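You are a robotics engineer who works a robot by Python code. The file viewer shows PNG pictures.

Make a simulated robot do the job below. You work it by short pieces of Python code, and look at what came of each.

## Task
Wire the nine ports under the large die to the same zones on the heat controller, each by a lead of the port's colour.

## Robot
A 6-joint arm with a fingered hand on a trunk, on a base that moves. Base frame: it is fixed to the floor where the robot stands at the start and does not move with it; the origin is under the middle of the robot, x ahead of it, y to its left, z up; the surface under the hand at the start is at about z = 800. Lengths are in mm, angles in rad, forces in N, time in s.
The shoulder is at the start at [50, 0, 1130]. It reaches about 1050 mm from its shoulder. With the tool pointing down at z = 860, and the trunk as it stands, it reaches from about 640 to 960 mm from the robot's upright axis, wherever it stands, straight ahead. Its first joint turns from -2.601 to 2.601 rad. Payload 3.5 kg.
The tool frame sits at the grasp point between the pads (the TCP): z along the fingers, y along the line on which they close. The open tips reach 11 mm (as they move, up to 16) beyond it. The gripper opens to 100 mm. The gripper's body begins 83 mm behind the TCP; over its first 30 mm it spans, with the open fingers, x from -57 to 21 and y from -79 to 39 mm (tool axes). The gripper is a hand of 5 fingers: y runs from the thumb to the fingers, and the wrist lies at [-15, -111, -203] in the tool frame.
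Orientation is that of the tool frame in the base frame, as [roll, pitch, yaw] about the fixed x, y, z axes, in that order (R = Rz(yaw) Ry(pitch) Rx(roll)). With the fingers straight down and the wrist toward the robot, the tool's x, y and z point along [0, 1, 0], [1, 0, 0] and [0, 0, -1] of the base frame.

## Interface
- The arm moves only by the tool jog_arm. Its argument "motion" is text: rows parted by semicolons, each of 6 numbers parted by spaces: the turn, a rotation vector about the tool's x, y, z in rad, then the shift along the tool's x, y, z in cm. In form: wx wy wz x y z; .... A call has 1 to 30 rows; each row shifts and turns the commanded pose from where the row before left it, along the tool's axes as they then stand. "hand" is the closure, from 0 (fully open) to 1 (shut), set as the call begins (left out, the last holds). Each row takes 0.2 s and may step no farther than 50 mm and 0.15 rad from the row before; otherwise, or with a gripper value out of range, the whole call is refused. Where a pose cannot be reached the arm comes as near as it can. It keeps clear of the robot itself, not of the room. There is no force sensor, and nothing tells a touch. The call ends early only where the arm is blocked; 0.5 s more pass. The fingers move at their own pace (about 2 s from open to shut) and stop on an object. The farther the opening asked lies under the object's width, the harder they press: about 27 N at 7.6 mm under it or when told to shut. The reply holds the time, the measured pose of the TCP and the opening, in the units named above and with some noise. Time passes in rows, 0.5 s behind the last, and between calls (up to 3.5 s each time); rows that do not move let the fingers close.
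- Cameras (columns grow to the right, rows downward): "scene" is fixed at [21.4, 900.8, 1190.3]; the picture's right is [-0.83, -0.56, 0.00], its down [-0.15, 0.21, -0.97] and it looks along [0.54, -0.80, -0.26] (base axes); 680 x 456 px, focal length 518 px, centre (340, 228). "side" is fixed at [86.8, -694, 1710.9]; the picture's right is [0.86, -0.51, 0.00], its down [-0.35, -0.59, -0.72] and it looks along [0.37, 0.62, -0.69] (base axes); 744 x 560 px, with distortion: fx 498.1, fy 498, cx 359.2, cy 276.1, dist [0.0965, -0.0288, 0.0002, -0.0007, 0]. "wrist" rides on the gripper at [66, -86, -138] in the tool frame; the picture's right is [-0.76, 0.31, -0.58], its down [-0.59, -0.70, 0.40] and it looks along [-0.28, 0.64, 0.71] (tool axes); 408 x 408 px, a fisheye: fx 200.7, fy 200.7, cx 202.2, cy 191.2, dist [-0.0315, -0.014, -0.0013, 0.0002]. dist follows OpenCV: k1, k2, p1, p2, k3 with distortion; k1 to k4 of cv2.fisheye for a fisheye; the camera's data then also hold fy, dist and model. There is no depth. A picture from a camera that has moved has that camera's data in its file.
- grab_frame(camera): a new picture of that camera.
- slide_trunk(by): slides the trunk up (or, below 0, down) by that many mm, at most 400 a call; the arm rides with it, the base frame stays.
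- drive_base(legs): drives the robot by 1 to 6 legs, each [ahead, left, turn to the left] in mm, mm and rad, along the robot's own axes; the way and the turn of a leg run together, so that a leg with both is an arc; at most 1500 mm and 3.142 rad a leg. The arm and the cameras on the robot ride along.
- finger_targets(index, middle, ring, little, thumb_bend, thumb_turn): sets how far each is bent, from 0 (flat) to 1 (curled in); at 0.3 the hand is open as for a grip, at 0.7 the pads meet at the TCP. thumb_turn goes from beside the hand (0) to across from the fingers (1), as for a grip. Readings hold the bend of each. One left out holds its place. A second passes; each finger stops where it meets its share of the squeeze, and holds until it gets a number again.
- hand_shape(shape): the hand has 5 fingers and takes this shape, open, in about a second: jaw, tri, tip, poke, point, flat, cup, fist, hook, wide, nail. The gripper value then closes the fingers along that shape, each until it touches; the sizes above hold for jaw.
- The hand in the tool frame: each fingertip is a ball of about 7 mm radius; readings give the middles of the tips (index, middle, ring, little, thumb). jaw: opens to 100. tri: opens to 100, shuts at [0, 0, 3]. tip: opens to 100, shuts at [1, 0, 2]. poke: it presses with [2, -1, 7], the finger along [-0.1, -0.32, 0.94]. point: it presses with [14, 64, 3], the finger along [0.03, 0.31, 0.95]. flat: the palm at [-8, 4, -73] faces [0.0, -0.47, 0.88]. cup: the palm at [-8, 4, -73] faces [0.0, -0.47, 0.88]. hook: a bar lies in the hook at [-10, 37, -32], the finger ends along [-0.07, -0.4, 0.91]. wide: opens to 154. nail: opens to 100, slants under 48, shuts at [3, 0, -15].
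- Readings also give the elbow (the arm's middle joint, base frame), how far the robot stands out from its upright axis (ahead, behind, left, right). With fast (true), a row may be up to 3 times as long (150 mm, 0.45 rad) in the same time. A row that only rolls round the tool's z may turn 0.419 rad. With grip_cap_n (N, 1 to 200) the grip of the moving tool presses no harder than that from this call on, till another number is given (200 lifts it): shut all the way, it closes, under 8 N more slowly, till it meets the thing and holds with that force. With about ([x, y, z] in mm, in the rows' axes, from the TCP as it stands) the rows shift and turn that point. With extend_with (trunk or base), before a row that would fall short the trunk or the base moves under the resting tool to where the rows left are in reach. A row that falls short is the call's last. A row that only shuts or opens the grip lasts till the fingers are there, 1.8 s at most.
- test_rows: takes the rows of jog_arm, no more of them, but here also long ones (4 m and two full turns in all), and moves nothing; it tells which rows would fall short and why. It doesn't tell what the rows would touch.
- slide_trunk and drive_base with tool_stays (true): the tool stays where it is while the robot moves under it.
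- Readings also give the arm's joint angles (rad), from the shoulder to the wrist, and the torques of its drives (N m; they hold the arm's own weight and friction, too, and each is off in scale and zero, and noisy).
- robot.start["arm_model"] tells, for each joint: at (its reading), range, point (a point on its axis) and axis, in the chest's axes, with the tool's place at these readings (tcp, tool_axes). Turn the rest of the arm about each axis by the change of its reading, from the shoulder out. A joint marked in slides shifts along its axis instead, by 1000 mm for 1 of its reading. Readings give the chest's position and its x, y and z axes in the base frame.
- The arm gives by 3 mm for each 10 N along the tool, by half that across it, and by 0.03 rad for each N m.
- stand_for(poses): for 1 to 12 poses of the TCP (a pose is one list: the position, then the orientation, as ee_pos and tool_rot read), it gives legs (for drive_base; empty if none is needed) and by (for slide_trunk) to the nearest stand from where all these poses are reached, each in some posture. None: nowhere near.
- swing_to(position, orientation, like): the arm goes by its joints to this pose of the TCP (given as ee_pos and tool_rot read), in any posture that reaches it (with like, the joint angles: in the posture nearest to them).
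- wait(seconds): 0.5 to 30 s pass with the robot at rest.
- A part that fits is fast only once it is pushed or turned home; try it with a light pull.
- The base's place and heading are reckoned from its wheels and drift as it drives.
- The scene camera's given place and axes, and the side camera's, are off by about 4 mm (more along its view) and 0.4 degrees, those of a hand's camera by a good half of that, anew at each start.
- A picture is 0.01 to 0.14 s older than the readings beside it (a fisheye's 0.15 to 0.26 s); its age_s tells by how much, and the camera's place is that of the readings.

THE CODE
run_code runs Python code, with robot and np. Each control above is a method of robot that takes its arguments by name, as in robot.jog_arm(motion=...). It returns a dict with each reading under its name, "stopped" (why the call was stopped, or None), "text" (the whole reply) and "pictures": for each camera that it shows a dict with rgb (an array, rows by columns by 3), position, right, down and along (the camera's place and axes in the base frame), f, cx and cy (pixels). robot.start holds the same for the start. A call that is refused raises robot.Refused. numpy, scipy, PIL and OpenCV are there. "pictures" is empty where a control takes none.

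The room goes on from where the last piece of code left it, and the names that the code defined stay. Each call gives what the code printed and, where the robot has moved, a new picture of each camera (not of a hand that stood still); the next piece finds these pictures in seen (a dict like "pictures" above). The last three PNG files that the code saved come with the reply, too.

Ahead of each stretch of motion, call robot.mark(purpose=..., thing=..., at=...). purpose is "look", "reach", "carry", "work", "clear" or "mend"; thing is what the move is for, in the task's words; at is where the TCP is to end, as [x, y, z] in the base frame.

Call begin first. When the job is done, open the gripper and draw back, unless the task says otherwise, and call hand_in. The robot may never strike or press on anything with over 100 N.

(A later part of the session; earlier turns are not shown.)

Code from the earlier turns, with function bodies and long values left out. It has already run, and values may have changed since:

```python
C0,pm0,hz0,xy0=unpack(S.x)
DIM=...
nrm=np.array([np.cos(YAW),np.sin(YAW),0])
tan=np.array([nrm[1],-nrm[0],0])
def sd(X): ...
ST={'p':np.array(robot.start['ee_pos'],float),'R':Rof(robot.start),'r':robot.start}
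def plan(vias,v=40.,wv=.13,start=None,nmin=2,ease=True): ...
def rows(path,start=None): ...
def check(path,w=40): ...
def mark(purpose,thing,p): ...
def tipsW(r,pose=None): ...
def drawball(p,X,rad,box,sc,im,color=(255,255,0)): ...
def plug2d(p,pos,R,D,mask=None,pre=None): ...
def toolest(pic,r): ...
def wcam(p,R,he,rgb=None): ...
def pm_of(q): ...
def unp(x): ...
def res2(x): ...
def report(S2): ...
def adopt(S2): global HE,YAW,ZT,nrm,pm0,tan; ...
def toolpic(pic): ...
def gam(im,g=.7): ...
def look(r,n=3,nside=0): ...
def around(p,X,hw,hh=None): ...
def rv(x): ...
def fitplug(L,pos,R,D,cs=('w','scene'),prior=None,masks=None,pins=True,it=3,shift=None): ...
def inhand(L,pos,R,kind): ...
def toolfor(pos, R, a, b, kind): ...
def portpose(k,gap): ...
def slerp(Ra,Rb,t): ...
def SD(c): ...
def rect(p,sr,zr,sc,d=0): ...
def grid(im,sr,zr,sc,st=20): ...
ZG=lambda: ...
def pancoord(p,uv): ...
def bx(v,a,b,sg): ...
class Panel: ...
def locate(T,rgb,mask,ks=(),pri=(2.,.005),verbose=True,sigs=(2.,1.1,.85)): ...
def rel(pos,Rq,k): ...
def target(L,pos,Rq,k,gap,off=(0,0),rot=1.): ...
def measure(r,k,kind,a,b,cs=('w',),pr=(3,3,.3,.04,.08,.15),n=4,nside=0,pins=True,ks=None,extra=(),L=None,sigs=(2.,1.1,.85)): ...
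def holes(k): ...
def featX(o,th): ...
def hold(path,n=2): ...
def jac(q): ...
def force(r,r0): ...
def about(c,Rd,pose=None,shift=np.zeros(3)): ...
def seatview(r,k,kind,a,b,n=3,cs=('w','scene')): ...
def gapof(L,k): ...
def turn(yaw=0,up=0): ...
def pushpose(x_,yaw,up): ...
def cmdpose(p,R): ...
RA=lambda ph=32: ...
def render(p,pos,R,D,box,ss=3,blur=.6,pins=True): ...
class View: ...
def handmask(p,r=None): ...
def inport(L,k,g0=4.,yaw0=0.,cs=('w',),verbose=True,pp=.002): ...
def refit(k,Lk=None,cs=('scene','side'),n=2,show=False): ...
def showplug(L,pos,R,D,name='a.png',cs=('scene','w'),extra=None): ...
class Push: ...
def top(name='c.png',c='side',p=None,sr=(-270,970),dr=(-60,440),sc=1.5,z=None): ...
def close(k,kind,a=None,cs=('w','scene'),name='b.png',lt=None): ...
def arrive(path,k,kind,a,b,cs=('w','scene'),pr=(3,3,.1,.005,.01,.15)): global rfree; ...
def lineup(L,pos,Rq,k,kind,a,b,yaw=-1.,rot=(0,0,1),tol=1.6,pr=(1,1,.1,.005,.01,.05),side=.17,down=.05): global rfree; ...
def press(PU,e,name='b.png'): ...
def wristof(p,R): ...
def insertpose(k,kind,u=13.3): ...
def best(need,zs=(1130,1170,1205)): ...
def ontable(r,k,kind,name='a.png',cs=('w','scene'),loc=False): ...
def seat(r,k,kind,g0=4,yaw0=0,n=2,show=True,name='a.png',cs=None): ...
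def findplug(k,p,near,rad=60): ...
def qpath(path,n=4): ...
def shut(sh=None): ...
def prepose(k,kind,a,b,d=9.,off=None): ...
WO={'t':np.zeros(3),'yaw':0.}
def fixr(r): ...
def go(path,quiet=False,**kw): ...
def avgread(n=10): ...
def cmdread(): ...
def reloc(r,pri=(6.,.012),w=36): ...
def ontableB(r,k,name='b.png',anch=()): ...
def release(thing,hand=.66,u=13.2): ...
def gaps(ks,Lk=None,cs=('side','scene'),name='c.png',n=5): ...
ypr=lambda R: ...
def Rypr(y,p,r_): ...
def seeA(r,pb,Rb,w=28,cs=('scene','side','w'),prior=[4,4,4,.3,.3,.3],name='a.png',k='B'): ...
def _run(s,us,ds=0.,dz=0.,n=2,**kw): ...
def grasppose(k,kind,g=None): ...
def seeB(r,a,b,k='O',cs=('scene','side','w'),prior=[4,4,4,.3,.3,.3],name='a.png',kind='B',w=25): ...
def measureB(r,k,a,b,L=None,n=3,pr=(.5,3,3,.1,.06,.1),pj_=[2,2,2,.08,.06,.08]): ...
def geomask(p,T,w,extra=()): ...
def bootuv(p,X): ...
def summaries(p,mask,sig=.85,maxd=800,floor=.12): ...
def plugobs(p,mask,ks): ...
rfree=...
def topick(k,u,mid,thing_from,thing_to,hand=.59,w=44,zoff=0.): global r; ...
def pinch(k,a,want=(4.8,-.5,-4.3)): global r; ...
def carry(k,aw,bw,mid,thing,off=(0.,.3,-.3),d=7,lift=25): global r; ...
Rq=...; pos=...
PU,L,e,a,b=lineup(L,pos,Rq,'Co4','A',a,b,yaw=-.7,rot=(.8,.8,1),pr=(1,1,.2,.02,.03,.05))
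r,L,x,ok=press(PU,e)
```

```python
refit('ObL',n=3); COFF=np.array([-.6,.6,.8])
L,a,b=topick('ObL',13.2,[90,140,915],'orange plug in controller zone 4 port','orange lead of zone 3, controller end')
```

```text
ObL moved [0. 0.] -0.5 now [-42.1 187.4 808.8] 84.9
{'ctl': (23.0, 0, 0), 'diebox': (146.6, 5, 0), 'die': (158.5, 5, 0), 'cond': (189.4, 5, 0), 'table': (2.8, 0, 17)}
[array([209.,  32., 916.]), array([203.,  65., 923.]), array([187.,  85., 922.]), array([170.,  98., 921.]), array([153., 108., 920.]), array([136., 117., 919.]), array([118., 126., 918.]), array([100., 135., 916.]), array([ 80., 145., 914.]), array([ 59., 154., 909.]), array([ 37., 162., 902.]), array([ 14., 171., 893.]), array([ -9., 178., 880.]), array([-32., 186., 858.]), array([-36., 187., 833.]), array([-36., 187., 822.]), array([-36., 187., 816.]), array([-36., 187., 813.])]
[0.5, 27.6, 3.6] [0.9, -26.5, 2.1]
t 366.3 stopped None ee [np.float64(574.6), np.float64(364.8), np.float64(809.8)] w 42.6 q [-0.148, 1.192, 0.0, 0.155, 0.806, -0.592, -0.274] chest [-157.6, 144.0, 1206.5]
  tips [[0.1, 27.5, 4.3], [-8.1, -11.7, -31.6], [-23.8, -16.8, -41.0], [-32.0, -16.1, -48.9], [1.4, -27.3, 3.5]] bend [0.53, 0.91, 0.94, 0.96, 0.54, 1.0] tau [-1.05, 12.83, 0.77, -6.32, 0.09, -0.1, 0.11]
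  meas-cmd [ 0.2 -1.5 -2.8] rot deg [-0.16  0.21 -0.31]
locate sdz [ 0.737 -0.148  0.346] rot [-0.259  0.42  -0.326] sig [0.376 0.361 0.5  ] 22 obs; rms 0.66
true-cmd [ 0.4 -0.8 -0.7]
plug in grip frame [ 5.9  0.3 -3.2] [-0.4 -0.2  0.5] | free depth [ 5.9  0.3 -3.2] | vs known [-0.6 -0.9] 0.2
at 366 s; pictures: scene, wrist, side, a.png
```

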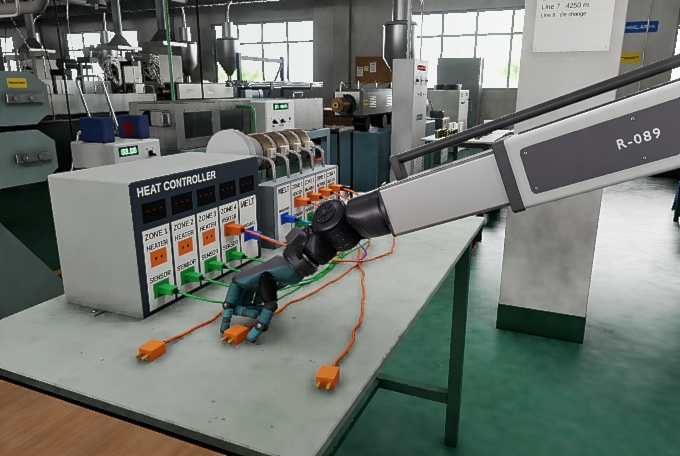

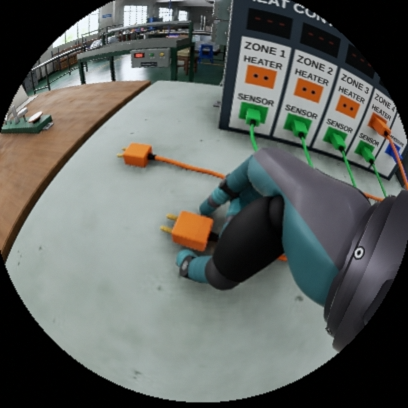

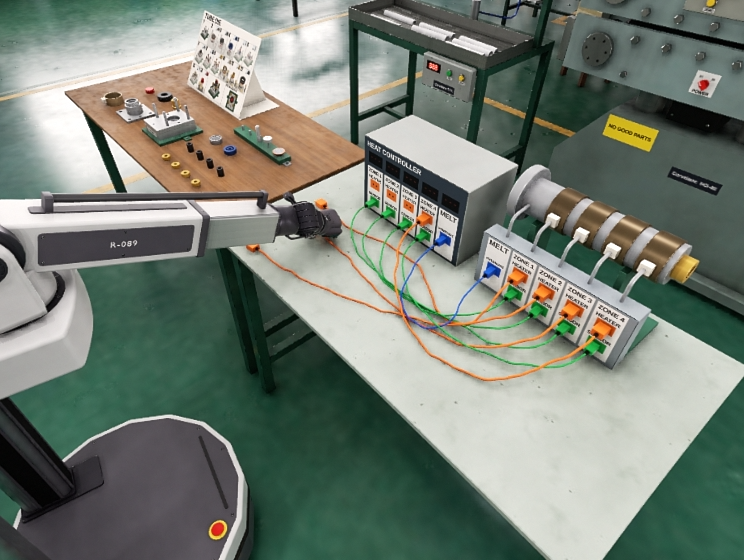

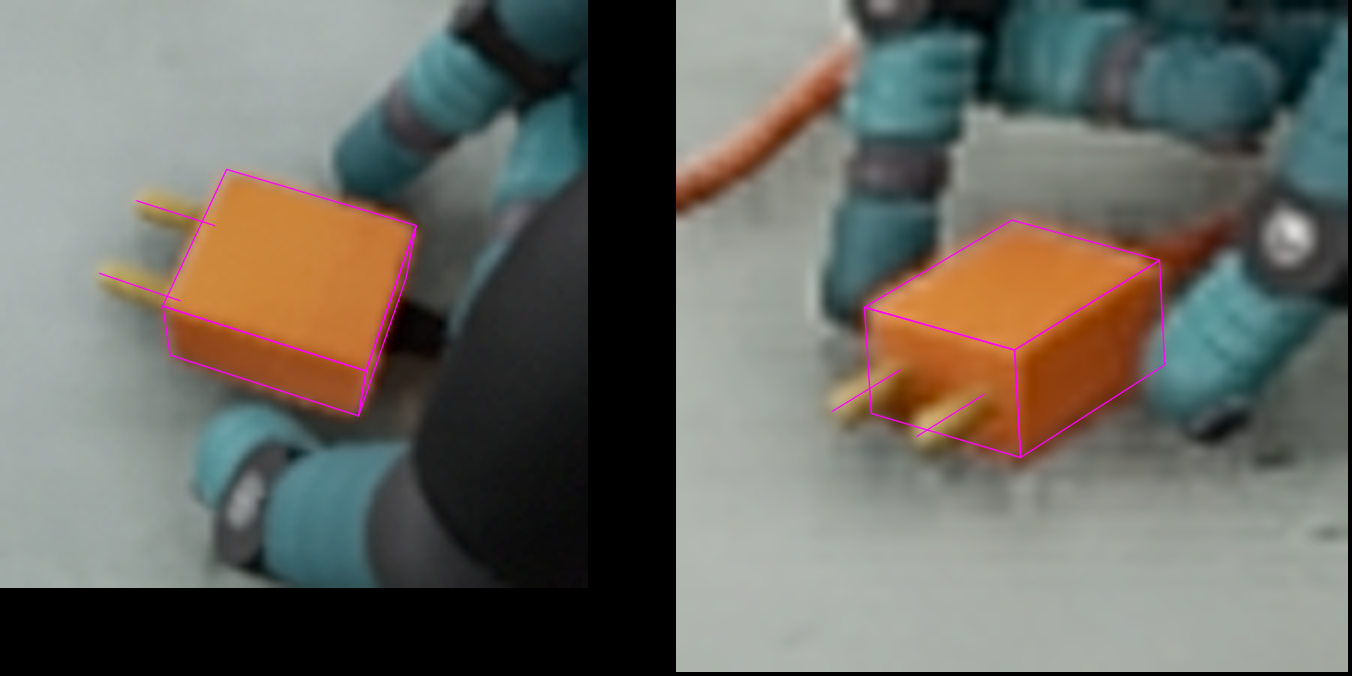

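```python
L,a,b=pinch('ObL',a,want=(5.3,-.3,-3.8))
```

```text
[0. 0. 0.] [1.5, 14.8, 2.8] [2.3, -18.4, 2.2]
locate sdz [ 0.703  0.027 -0.678] rot [-0.256  0.365 -0.277] sig [0.372 0.355 0.49 ] 22 obs; rms 0.59
true-cmd [ 0.2 -0.1 -1.1]
plug in grip frame [ 4.7  1.2 -2.7] [-0.4 -0.2  2.1] | free depth [ 4.7  1.2 -2.7] | vs known [-1.   0.2] 1.8
at 368 s; pictures: scene, wrist, side, a.png
```

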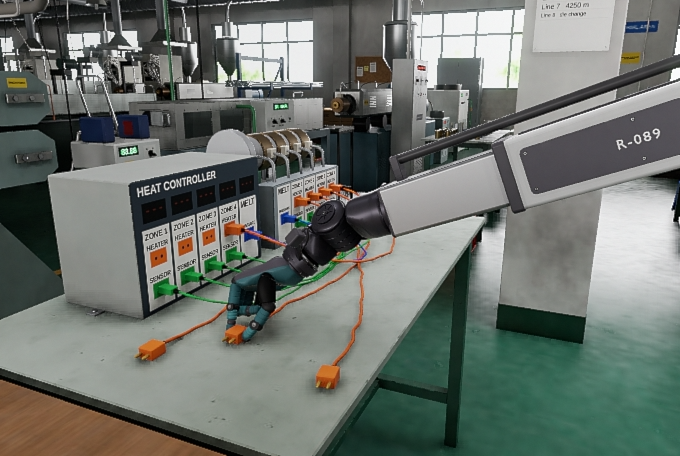

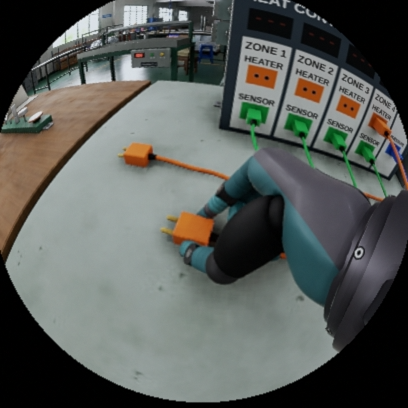

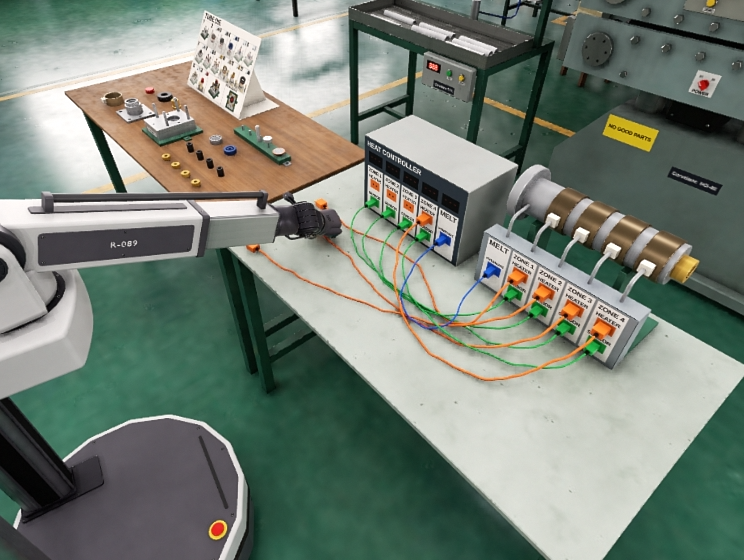

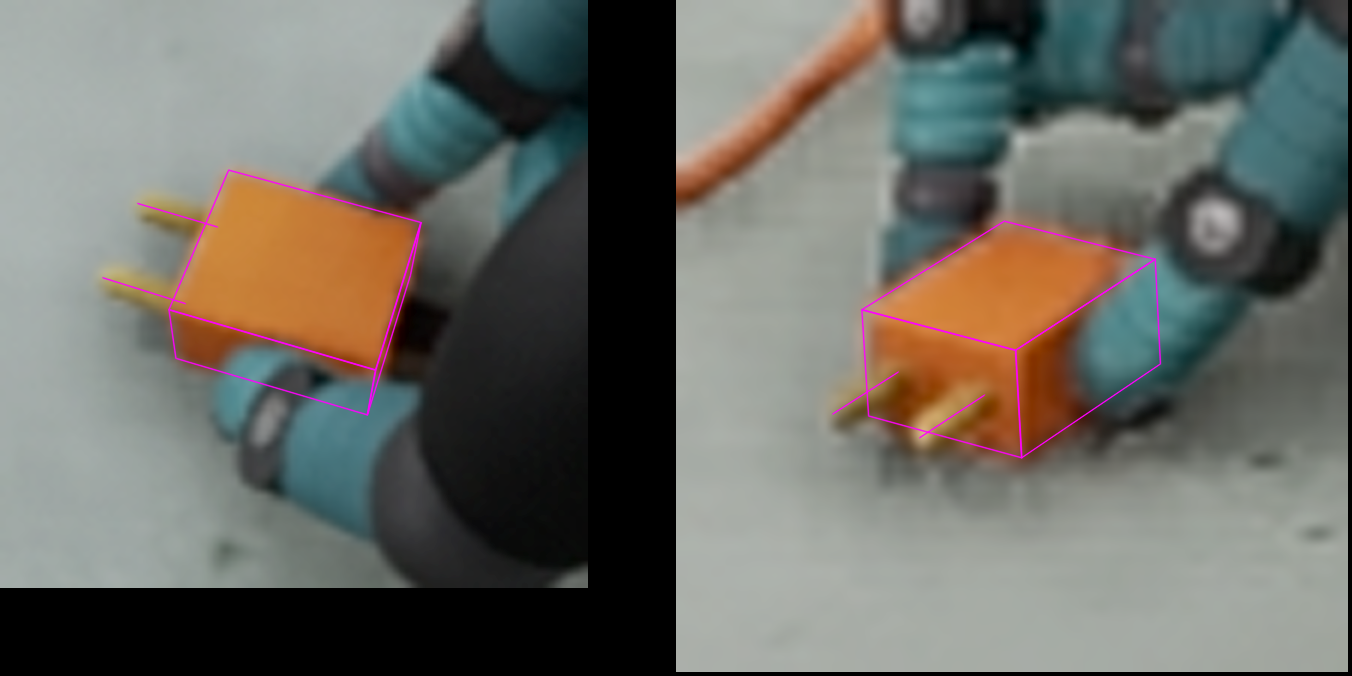

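```python
L,pos,Rq,a,b=carry('Co3',np.array([4.3,1.5,-2.9]),np.radians([1.5,-1.5,1.]),[72,145,898],'orange lead to controller zone 3 heater port',off=(-.6,-.2,-.6),d=6.5,lift=28)
```

```text
[array([-36., 186., 832.]), array([-27., 179., 863.]), array([-13., 175., 874.]), array([  2., 171., 881.]), array([ 17., 166., 886.]), array([ 32., 162., 891.]), array([ 46., 157., 894.]), array([ 61., 150., 896.]), array([ 76., 142., 899.]), array([ 92., 133., 900.]), array([107., 121., 902.]), array([123., 106., 903.]), array([138.,  81., 904.]), array([141.,  54., 904.]), array([141.,  42., 903.]), array([141.,  38., 903.])]
16 rows; clearance {'ctl': (29.5, 4, 15), 'table': (22.3, 0, 0)} every row is in reach
w 25.4 tips [1.5, 14.8, 2.8] [1.6, -20.5, 2.7] q [-0.229, 1.379, 0.0, 0.274, -0.853, -1.047, 2.149]
locate sdz [ 0.129 -0.574  0.222] rot [ 0.076  0.055 -0.235] sig [0.051 0.049 0.085] 29 obs; rms 0.89
in hand [ 4.81  1.59 -2.58] [ 2.2 -4.5  1.4] sig [0.07 0.14 0.22 0.01 0.01 0.  ]
pin tip ds 0.78 d 5.32 dz 1.52; roll/pitch/yaw [ 0.3 -2.8  0.2]
free: pin tip ds 0.78 d 5.32 dz 1.52; roll/pitch/yaw [ 0.3 -2.8  0.2] [0.057 0.123 0.185 0.006 0.007 0.004]
true-cmd [ 0.25  -1.008 -0.728]
at 373 s; pictures: scene, wrist, side, a.png
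```

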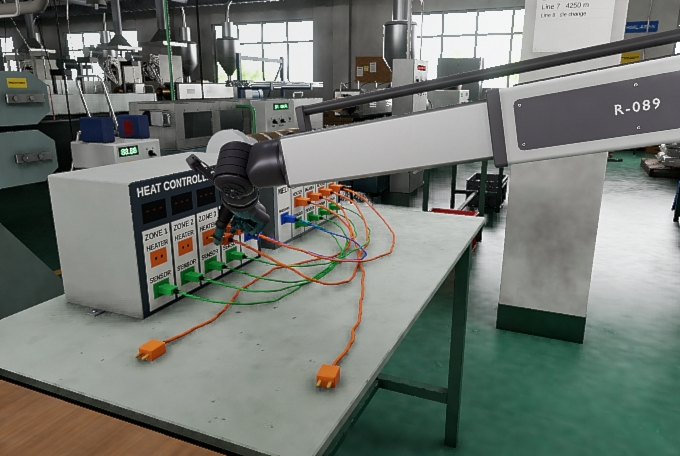

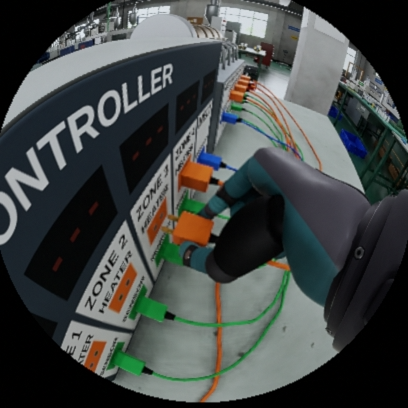

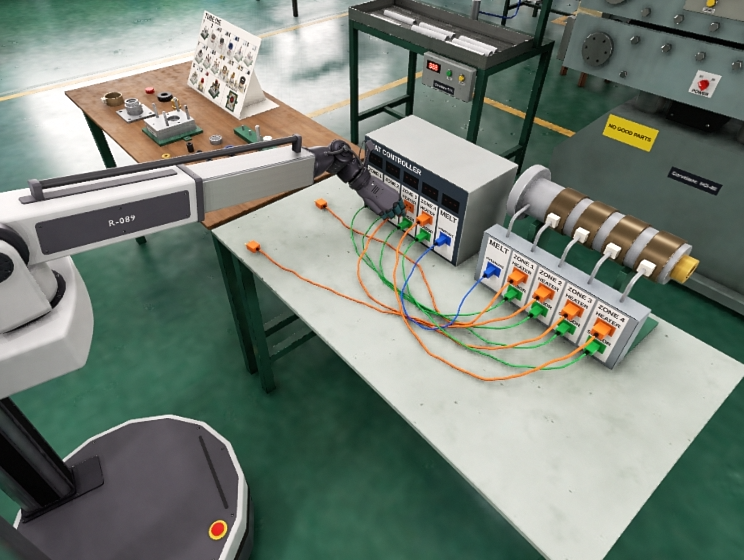

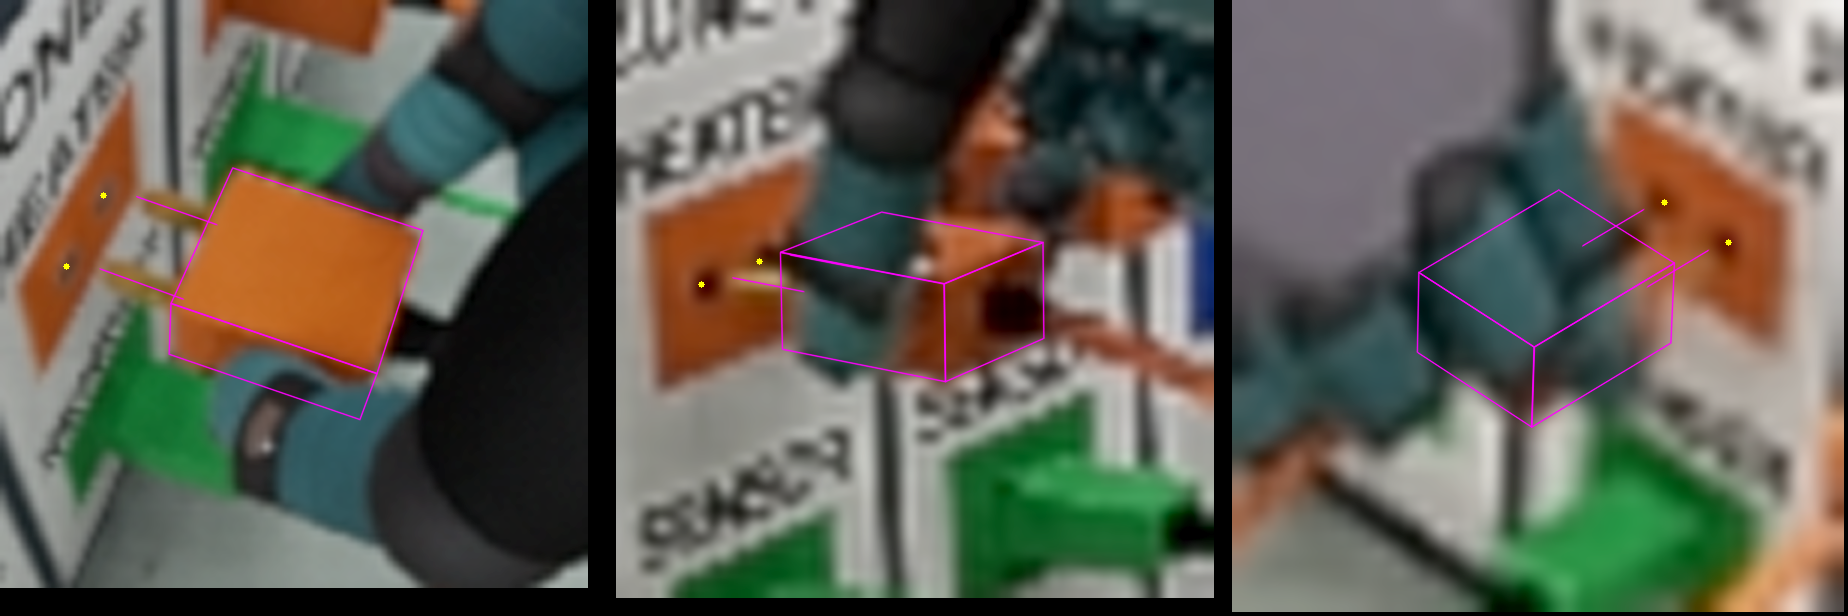

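```python
def press2(PU,name='b.png'):
    global rfree
    k,kind=PU.k,PU.kind; u0=-PU.d0
    r=PU.run([(u0-1.5)/2,-1.5,1,4,7,10,13]); L,x=seat(r,k,kind,4,0,name=name); yw=np.degrees(x[1])
    if x[0]>8 or abs(yw)>4.5: print('STOP'); return r,L,x,False
    ds=-np.clip(yw,-3,3)*.35
    r=PU.run([16,19,22],ds=ds); L,x=seat(r,k,kind,1,0,name=name)
    if x[0]>1.2: print('NOT HOME'); return r,L,x,False
    mark('work','light pull on the plug',PU.at(10.5)[0])
    r=PU.run([18,14,10.5],ds=ds); L,x=seat(r,k,kind,.5,0); PU.adj=PU.adj+tan*ds
    return r,L,x,x[0]<1.2
mark('work','press orange plug into controller zone 3 port',pm0['Co3']-nrm*12+[0,0,3])
PU=Push(L,pos,Rq,'Co3','A',rot=(.5,.75,1),yaw=-.7,off=(.5,.1),side=.17,down=.03)
r,L,x,ok=press2(PU); print(ok)
```

```text
u 13 F [-0.8  9.7  0.6] tips [-0.2, 16.7, 3.4] [0.5, -18.2, 1.9]
locate sdz [-0.193 -0.041  1.127] rot [-0.018  0.124 -0.329] sig [0.055 0.053 0.124] 23 obs; rms 0.92
gap 4.80 yaw -0.1 pitch -0.1 ds -0.14 rms 0.66
in hand [ 3.3  0.3 -3.2] [ 1.6 -3.8  2.3] true-cmd [-2.7 -1.6  0.2] tool sdz [-0.2 22.7  3.3]
u 22 F [-2.2 17.6 -0.5] tips [0.6, 17.1, 3.4] [0.4, -18.0, 1.9]
locate sdz [-0.814 -0.025 -1.387] rot [ 0.033  0.156 -0.177] sig [0.069 0.057 0.148] 20 obs; rms 0.99
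gap 0.14 yaw 0.6 pitch -0.2 ds -0.11 rms 0.64
in hand [ 2.  -0.4 -3.2] [ 1.7 -4.1  3.2] true-cmd [-5.5 -3.3  0.4] tool sdz [-0.4 16.7  3.2]
u 10.5 F [-2.5 -2.9 -1.9] tips [1.0, 16.1, 3.6] [4.1, -18.3, 2.3]
locate sdz [ 0.361 -0.937  0.032] rot [ 0.058  0.079 -0.356] sig [0.063 0.053 0.127] 20 obs; rms 0.75
gap 0.79 yaw -1.1 pitch -0.2 ds -0.34 rms 0.7
in hand [ 5.2  0.2 -1.8] [ 1.8 -3.7  1. ] true-cmd [ 1.6  0.3 -1.2] tool sdz [-0.8 20.6  2. ]
True
at 377 s; pictures: scene, wrist, side, b.png, a.png
```

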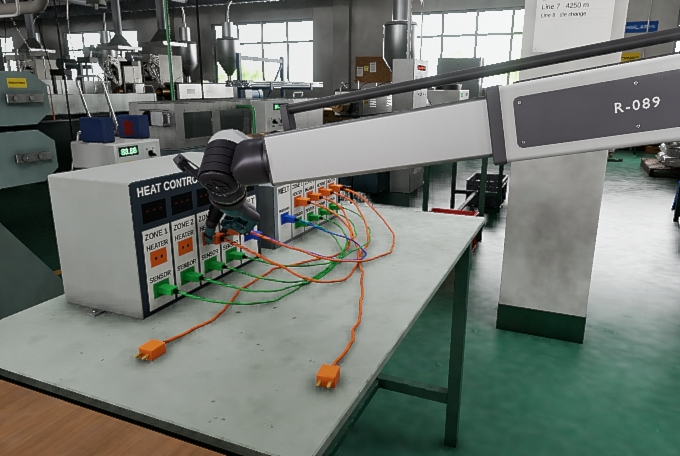

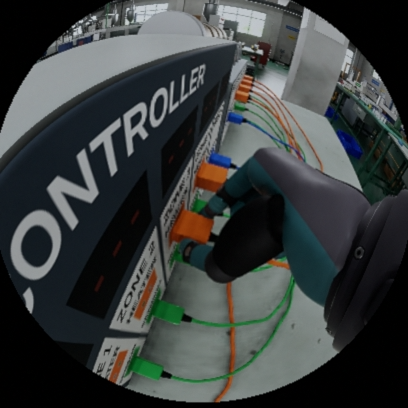

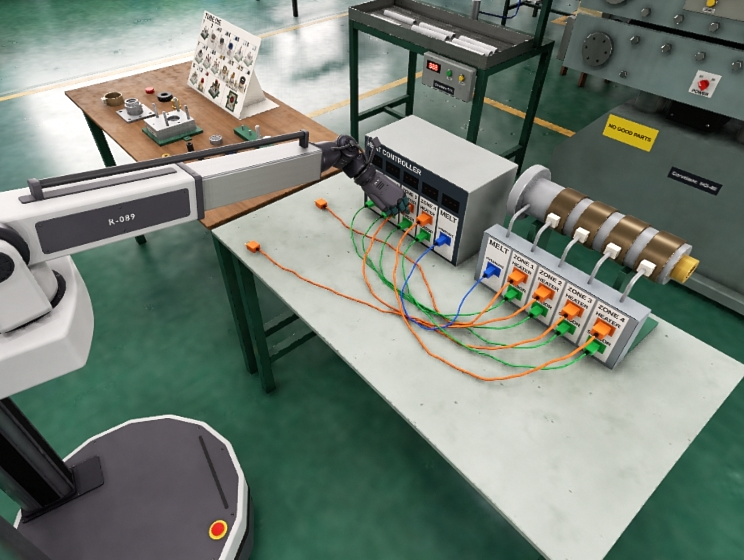

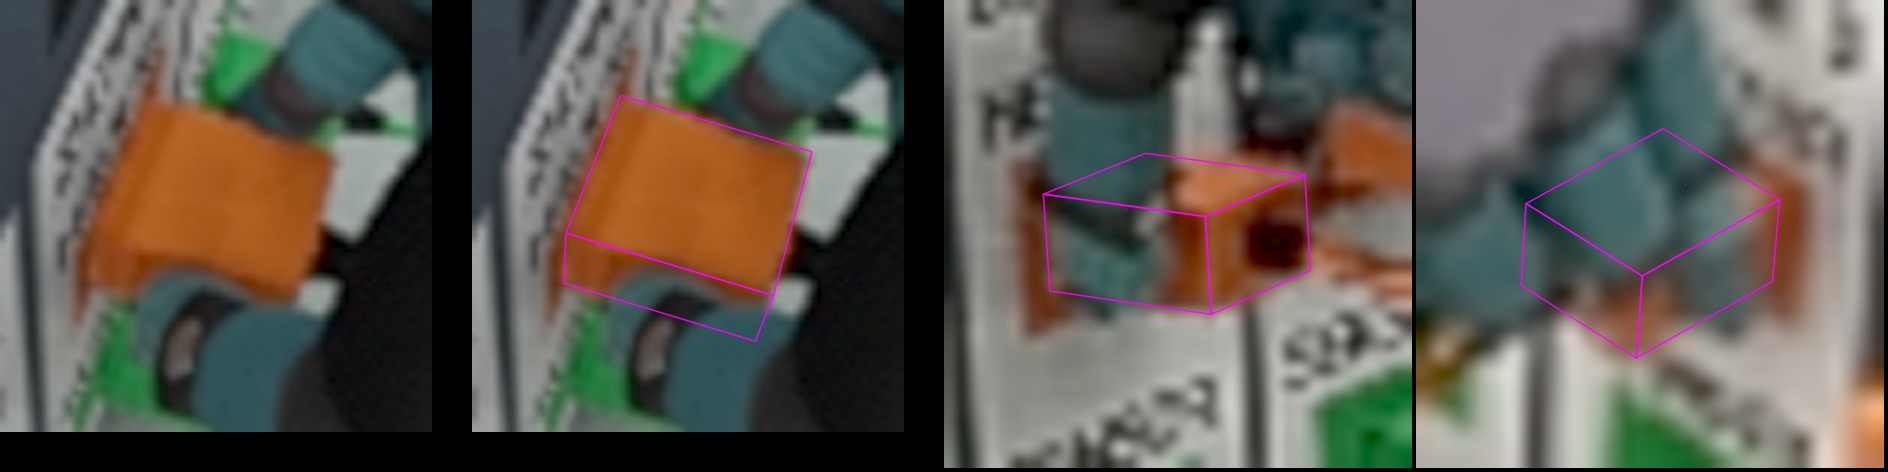

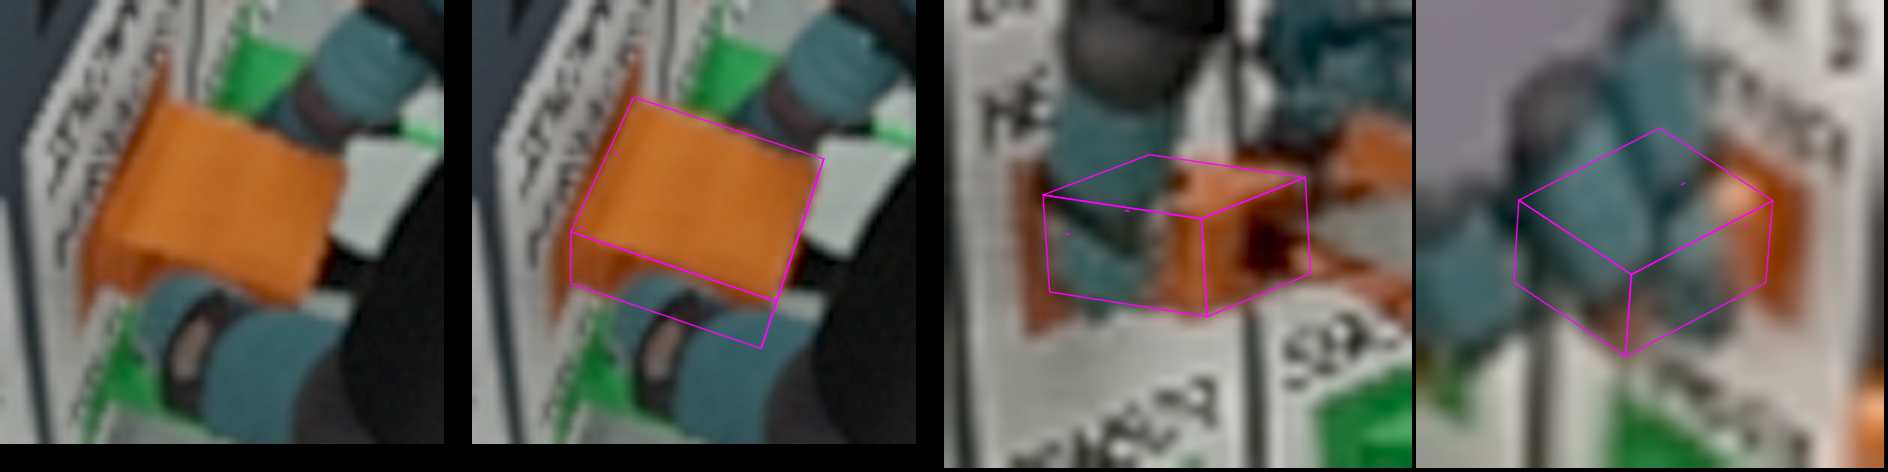

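```python
refit('OcL',n=3); COFF=np.array([-.3,.3,.0])
L,a,b=topick('OcL',14.,[25,205,915],'orange plug in controller zone 3 port','orange lead of zone 2, controller end')
```

```text
OcL moved [ 1.1 -2.8] 0.3 now [-93.8 372.7 808.8] 99.9
{'ctl': (23.4, 0, 0), 'diebox': (214.7, 5, 0), 'die': (219.7, 5, 0), 'cond': (256.4, 6, 0), 'table': (3.6, 0, 19)}
[array([139.,  32., 916.]), array([136.,  68., 922.]), array([123.,  97., 922.]), array([109., 115., 921.]), array([ 94., 131., 920.]), array([ 80., 145., 919.]), array([ 66., 159., 918.]), array([ 51., 174., 917.]), array([ 36., 191., 916.]), array([ 20., 212., 914.]), array([  3., 237., 911.]), array([-14., 262., 906.]), array([-32., 288., 900.]), array([-50., 314., 892.]), array([-68., 341., 880.]), array([-85., 366., 859.]), array([-89., 371., 834.]), array([-89., 371., 822.]), array([-89., 371., 816.]), array([-89., 371., 813.])]
Traceback (most recent call last):
  File "code188", line 2, in <module>
    L,a,b=topick('OcL',14.,[25,205,915],'orange plug in controller zone 3 port','orange lead of zone 2, controller end')
          ~~~~~~^^^^^^^^^^^^^^^^^^^^^^^^^^^^^^^^^^^^^^^^^^^^^^^^^^^^^^^^^^^^^^^^^^^^^^^^^^^^^^^^^^^^^^^^^^^^^^^^^^^^^^^^
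  File "code179", line 11, in topick
    assert robot.test_rows(motion=rows([st]+path))['text'].startswith('every row') and m['ctl'][0]>12
           ^^^^^^^^^^^^^^^^^^^^^^^^^^^^^^^^^^^^^^^^^^^^^^^^^^^^^^^^^^^^^^^^^^^^^^^^^^^^^^^^^^^^^^^^^^
AssertionError
at 377 s; pictures: scene, wrist, side
```

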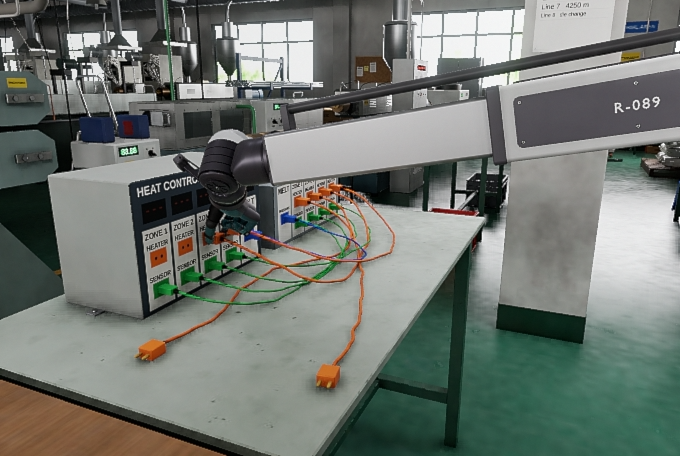

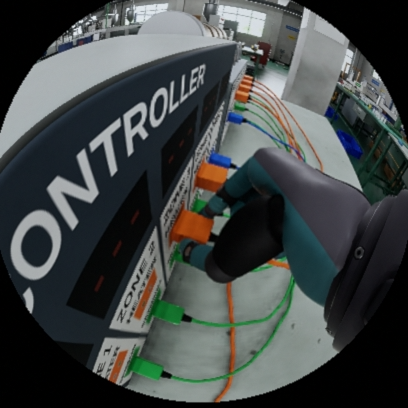

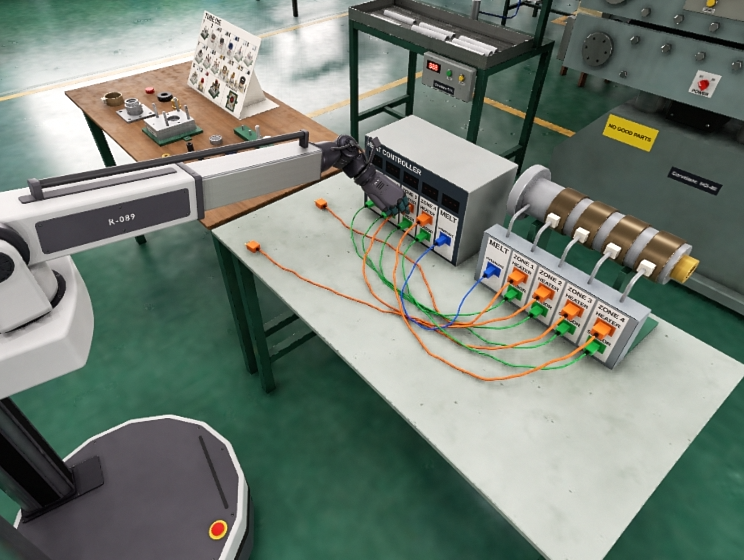

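```python
SH=np.array([-157.4+50.9,143.5-.9,1206.5])+WO['t']
gp,gR=grasppose('OcL','A'); gp=gp-COFF; st=PU.at(14.); c0=sd(st[0])
def wd(path): return np.array([np.linalg.norm(wristof(*t_)-SH) for t_ in path]).round(0)
for mid,f,m2 in [([25,205,915],.55,None),([0,170,895],.75,[-75,320,842]),([0,165,895],.8,[-80,325,840])]:
    vias=[(SD(c0+[1,25,20]),st[1]),(SD(mid),slerp(st[1],gR,f))]+([(SD(m2),gR)] if m2 else [])+[(gp+[0,0,26 if not m2 else 22],gR),(gp+[0,0,9],gR)]
    path=plan(vias,start=st)+[(gp+[0,0,3],gR),(gp,gR)]
    print(wd(path)); print(robot.test_rows(motion=rows([st]+path))['text'].split('\nfingertips')[0]); print([sd(p).round(0).tolist() for p,_ in path])
```

```text
[765. 726. 684. 655. 630. 610. 591. 575. 559. 542. 525. 510. 498. 488. 481. 479. 487. 492. 495. 497.]
every row is in reach
[[139.0, 32.0, 916.0], [136.0, 68.0, 922.0], [123.0, 97.0, 922.0], [109.0, 115.0, 921.0], [95.0, 130.0, 920.0], [80.0, 145.0, 919.0], [66.0, 159.0, 918.0], [51.0, 173.0, 917.0], [36.0, 190.0, 916.0], [21.0, 211.0, 914.0], [4.0, 236.0, 911.0], [-13.0, 261.0, 906.0], [-31.0, 286.0, 899.0], [-49.0, 312.0, 891.0], [-67.0, 339.0, 879.0], [-84.0, 364.0, 858.0], [-89.0, 371.0, 834.0], [-89.0, 371.0, 822.0], [-89.0, 371.0, 816.0], [-89.0, 371.0, 813.0]]
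[765. 724. 694. 673. 657. 644. 634. 627. 621. 618. 614. 610. 601. 590. 576. 560. 537. 506. 487. 492. 495. 497.]
every row is in reach
[[139.0, 33.0, 915.0], [135.0, 67.0, 922.0], [124.0, 85.0, 920.0], [112.0, 95.0, 918.0], [100.0, 102.0, 916.0], [88.0, 109.0, 914.0], [75.0, 115.0, 912.0], [62.0, 122.0, 910.0], [49.0, 129.0, 907.0], [36.0, 137.0, 904.0], [22.0, 148.0, 901.0], [6.0, 163.0, 897.0], [-10.0, 184.0, 890.0], [-27.0, 213.0, 879.0], [-44.0, 244.0, 866.0], [-59.0, 277.0, 854.0], [-72.0, 312.0, 844.0], [-83.0, 348.0, 840.0], [-89.0, 371.0, 834.0], [-89.0, 371.0, 822.0], [-89.0, 371.0, 816.0], [-89.0, 371.0, 813.0]]
[764. 722. 693. 673. 658. 646. 638. 632. 629. 627. 626. 625. 616. 601. 584. 565. 541. 508. 487. 492. 495. 497.]
every row is in reach
[[139.0, 33.0, 916.0], [135.0, 68.0, 922.0], [125.0, 84.0, 920.0], [114.0, 93.0, 919.0], [103.0, 99.0, 917.0], [91.0, 105.0, 915.0], [80.0, 111.0, 913.0], [68.0, 116.0, 911.0], [55.0, 122.0, 908.0], [42.0, 130.0, 906.0], [28.0, 139.0, 902.0], [12.0, 152.0, 898.0], [-7.0, 175.0, 892.0], [-28.0, 206.0, 879.0], [-46.0, 239.0, 866.0], [-62.0, 272.0, 854.0], [-75.0, 308.0, 843.0], [-84.0, 346.0, 839.0], [-89.0, 371.0, 834.0], [-89.0, 371.0, 822.0], [-89.0, 371.0, 816.0], [-89.0, 371.0, 813.0]]
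at 377 s; pictures: scene, wrist, side
```

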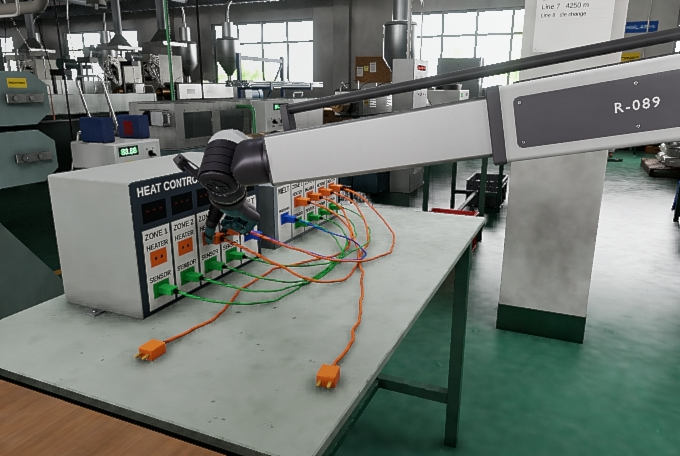

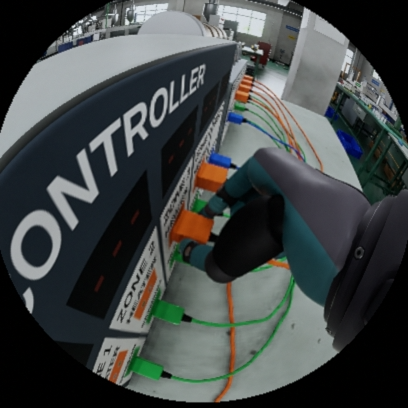

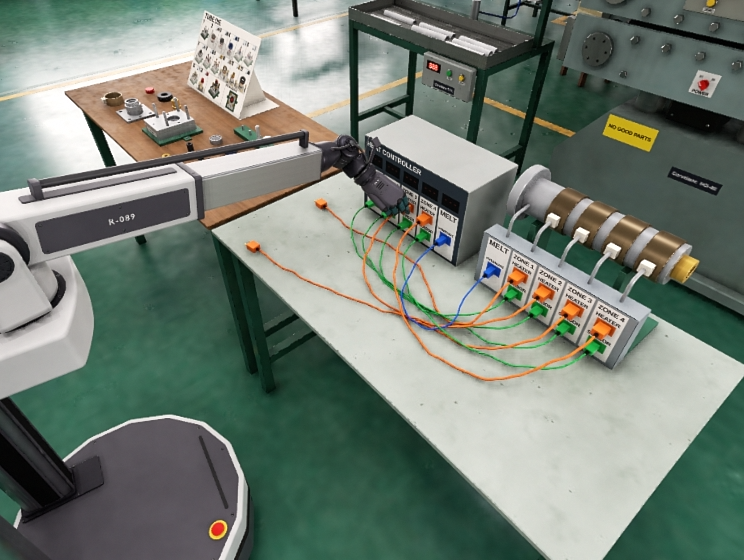

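```python
vias=[(SD(c0+[1,25,20]),st[1]),(SD([18,200,898]),slerp(st[1],gR,.6)),(SD([-70,338,852]),slerp(st[1],gR,.96)),(gp+[0,0,23],gR),(gp+[0,0,9],gR)]
path=plan(vias,start=st)+[(gp+[0,0,3],gR),(gp,gR)]
print(wd(path)); print([sd(p).round(0).tolist() for p,_ in path])
assert wd(path).min()>=484 and robot.test_rows(motion=rows([st]+path))['text'].startswith('every row')
r=release('orange plug in controller zone 3 port',hand=.59,u=14.)
mark('reach','orange lead of zone 2, controller end',gp)
r=go(hold(path)); L,a,b=ontable(r,'OcL','A',loc=True)
```

```text
[765. 724. 685. 658. 636. 617. 602. 588. 576. 563. 549. 538. 528. 518. 507. 493. 487. 492. 495. 497.]
[[139.0, 33.0, 916.0], [136.0, 69.0, 922.0], [122.0, 95.0, 920.0], [109.0, 112.0, 917.0], [95.0, 125.0, 915.0], [81.0, 137.0, 912.0], [66.0, 149.0, 909.0], [52.0, 162.0, 906.0], [37.0, 177.0, 903.0], [22.0, 195.0, 899.0], [6.0, 217.0, 894.0], [-9.0, 239.0, 888.0], [-24.0, 264.0, 880.0], [-41.0, 290.0, 870.0], [-60.0, 321.0, 859.0], [-79.0, 353.0, 847.0], [-89.0, 371.0, 834.0], [-89.0, 371.0, 822.0], [-89.0, 371.0, 816.0], [-89.0, 371.0, 813.0]]
t 383.4 stopped None ee [np.float64(385.2), np.float64(384.1), np.float64(812.5)] w 42.3 q [-0.195, 1.08, 0.0, 0.017, 1.011, -0.679, -0.639] chest [-158.1, 144.0, 1206.5]
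  tips [[-0.5, 28.1, 4.5], [-8.9, -11.6, -33.2], [-23.8, -17.2, -40.3], [-33.2, -15.5, -48.7], [0.0, -28.8, 3.7]] bend [0.53, 0.91, 0.94, 0.96, 0.54, 1.0] tau [-0.55, 10.59, 0.84, -10.72, 0.49, 0.03, 0.18]
  meas-cmd [ 1.3 -1.1 -0.9] rot deg [ 0.05 -0.21 -0.13]
locate sdz [0.961 0.165 0.476] rot [-0.094  0.035 -0.115] sig [0.655 0.911 0.904] 15 obs; rms 0.83
true-cmd [ 0.9 -1.1  0. ]
plug in grip frame [ 5.9 -0.4 -4.7] [-0.1 -0.1 -0.2] | free depth [ 5.9 -0.4 -4.7] | vs known [-0.8 -1.3] -0.3
at 383 s; pictures: scene, wrist, side, a.png
```

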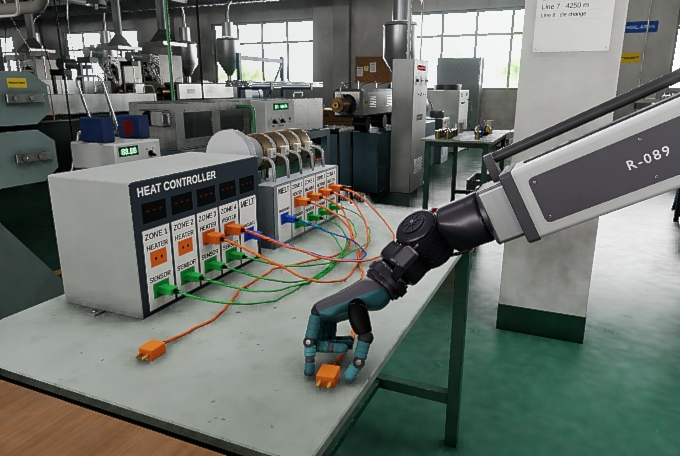

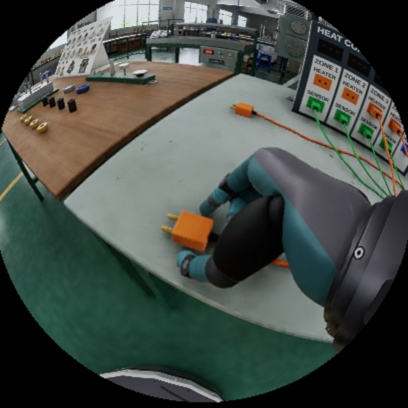

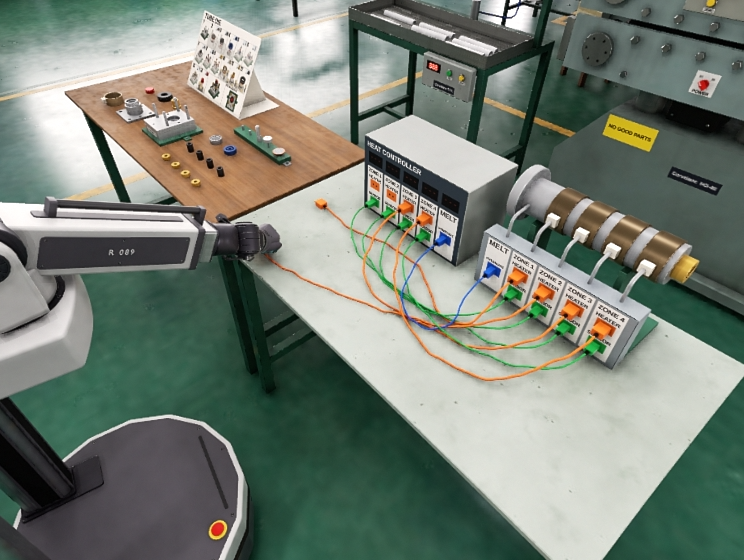

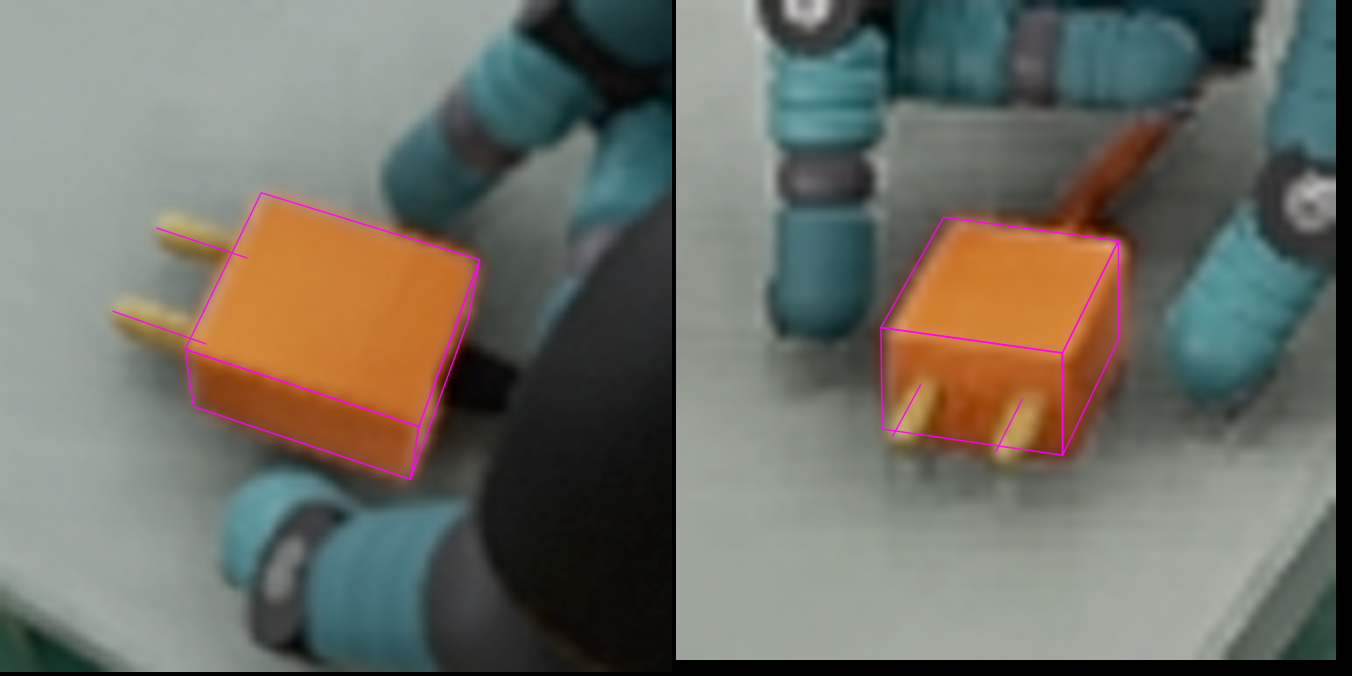

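```python
L,a,b=pinch('OcL',a,want=(5.3,-.3,-4.2))
Lk=gaps(['Cg1','Cg2','Cg3','Cg4','Cb0','Co3','Co4'],cs=('side','scene'))
aw=a+[-.3,.5,0]; bw=np.r_[np.radians([2,-3]),b[2]*.6]
pe,Re=prepose('Co2',"A",aw,bw,d=6.5,off=np.array([-.4,-.6,-.6])); p0,R0=ST['p'],ST['R']
path=plan([(p0+[0,0,20]+nrm*3,R0),(SD([-70,335,852]),slerp(R0,Re,.05)),(SD([5,195,892]),slerp(R0,Re,.58)),(pe-nrm*24+[0,0,1],Re),(pe-nrm*4,Re)])+[(pe,Re)]
print(wd(path)); check(path,w=18); print([sd(p).round(0).tolist() for p,_ in path])
```

```text
[ 0. -0. -0.] [1.1, 15.1, 2.6] [1.0, -18.9, 2.8]
locate sdz [0.828 0.146 0.413] rot [-0.106  0.02  -0.099] sig [0.657 0.909 0.899] 14 obs; rms 0.4
true-cmd [ 1.  -0.8 -0.2]
plug in grip frame [ 5.4  0.2 -4.4] [-0.  -0.1  1.4] | free depth [ 5.4  0.2 -4.4] | vs known [-1.1 -0.9] 1.3
Cg1 gap 0.41 yaw -0.9 pitch -0.0 ds 0.04 rms 0.68
Cg2 gap -2.66 yaw 3.3 pitch -0.3 ds 0.09 rms 1.39
Cg3 gap 0.13 yaw -0.6 pitch 0.0 ds -0.05 rms 1.0
Cg4 gap 2.24 yaw 0.5 pitch -0.1 ds -0.05 rms 0.62
Cb0 gap -3.92 yaw -1.1 pitch -0.8 ds -2.03 rms 1.76
Co3 gap 1.05 yaw -2.1 pitch 0.1 ds -0.01 rms 0.73
Co4 gap 0.76 yaw 0.4 pitch 0.1 ds -0.09 rms 0.74
[490. 500. 508. 512. 516. 521. 528. 540. 556. 576. 596. 618. 644. 675. 720. 749. 761. 764.]
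18 rows; clearance {'ctl': (30.2, 4, 17), 'table': (23.2, 0, 0)} every row is in reach
[[-89.0, 368.0, 833.0], [-72.0, 339.0, 851.0], [-56.0, 309.0, 862.0], [-44.0, 287.0, 869.0], [-34.0, 269.0, 875.0], [-25.0, 253.0, 880.0], [-17.0, 237.0, 884.0], [-8.0, 220.0, 888.0], [1.0, 202.0, 891.0], [12.0, 182.0, 894.0], [23.0, 166.0, 897.0], [35.0, 151.0, 899.0], [46.0, 135.0, 901.0], [58.0, 115.0, 903.0], [68.0, 82.0, 905.0], [70.0, 55.0, 905.0], [70.0, 43.0, 904.0], [70.0, 39.0, 904.0]]
at 385 s; pictures: scene, wrist, side, a.png, c.png
```

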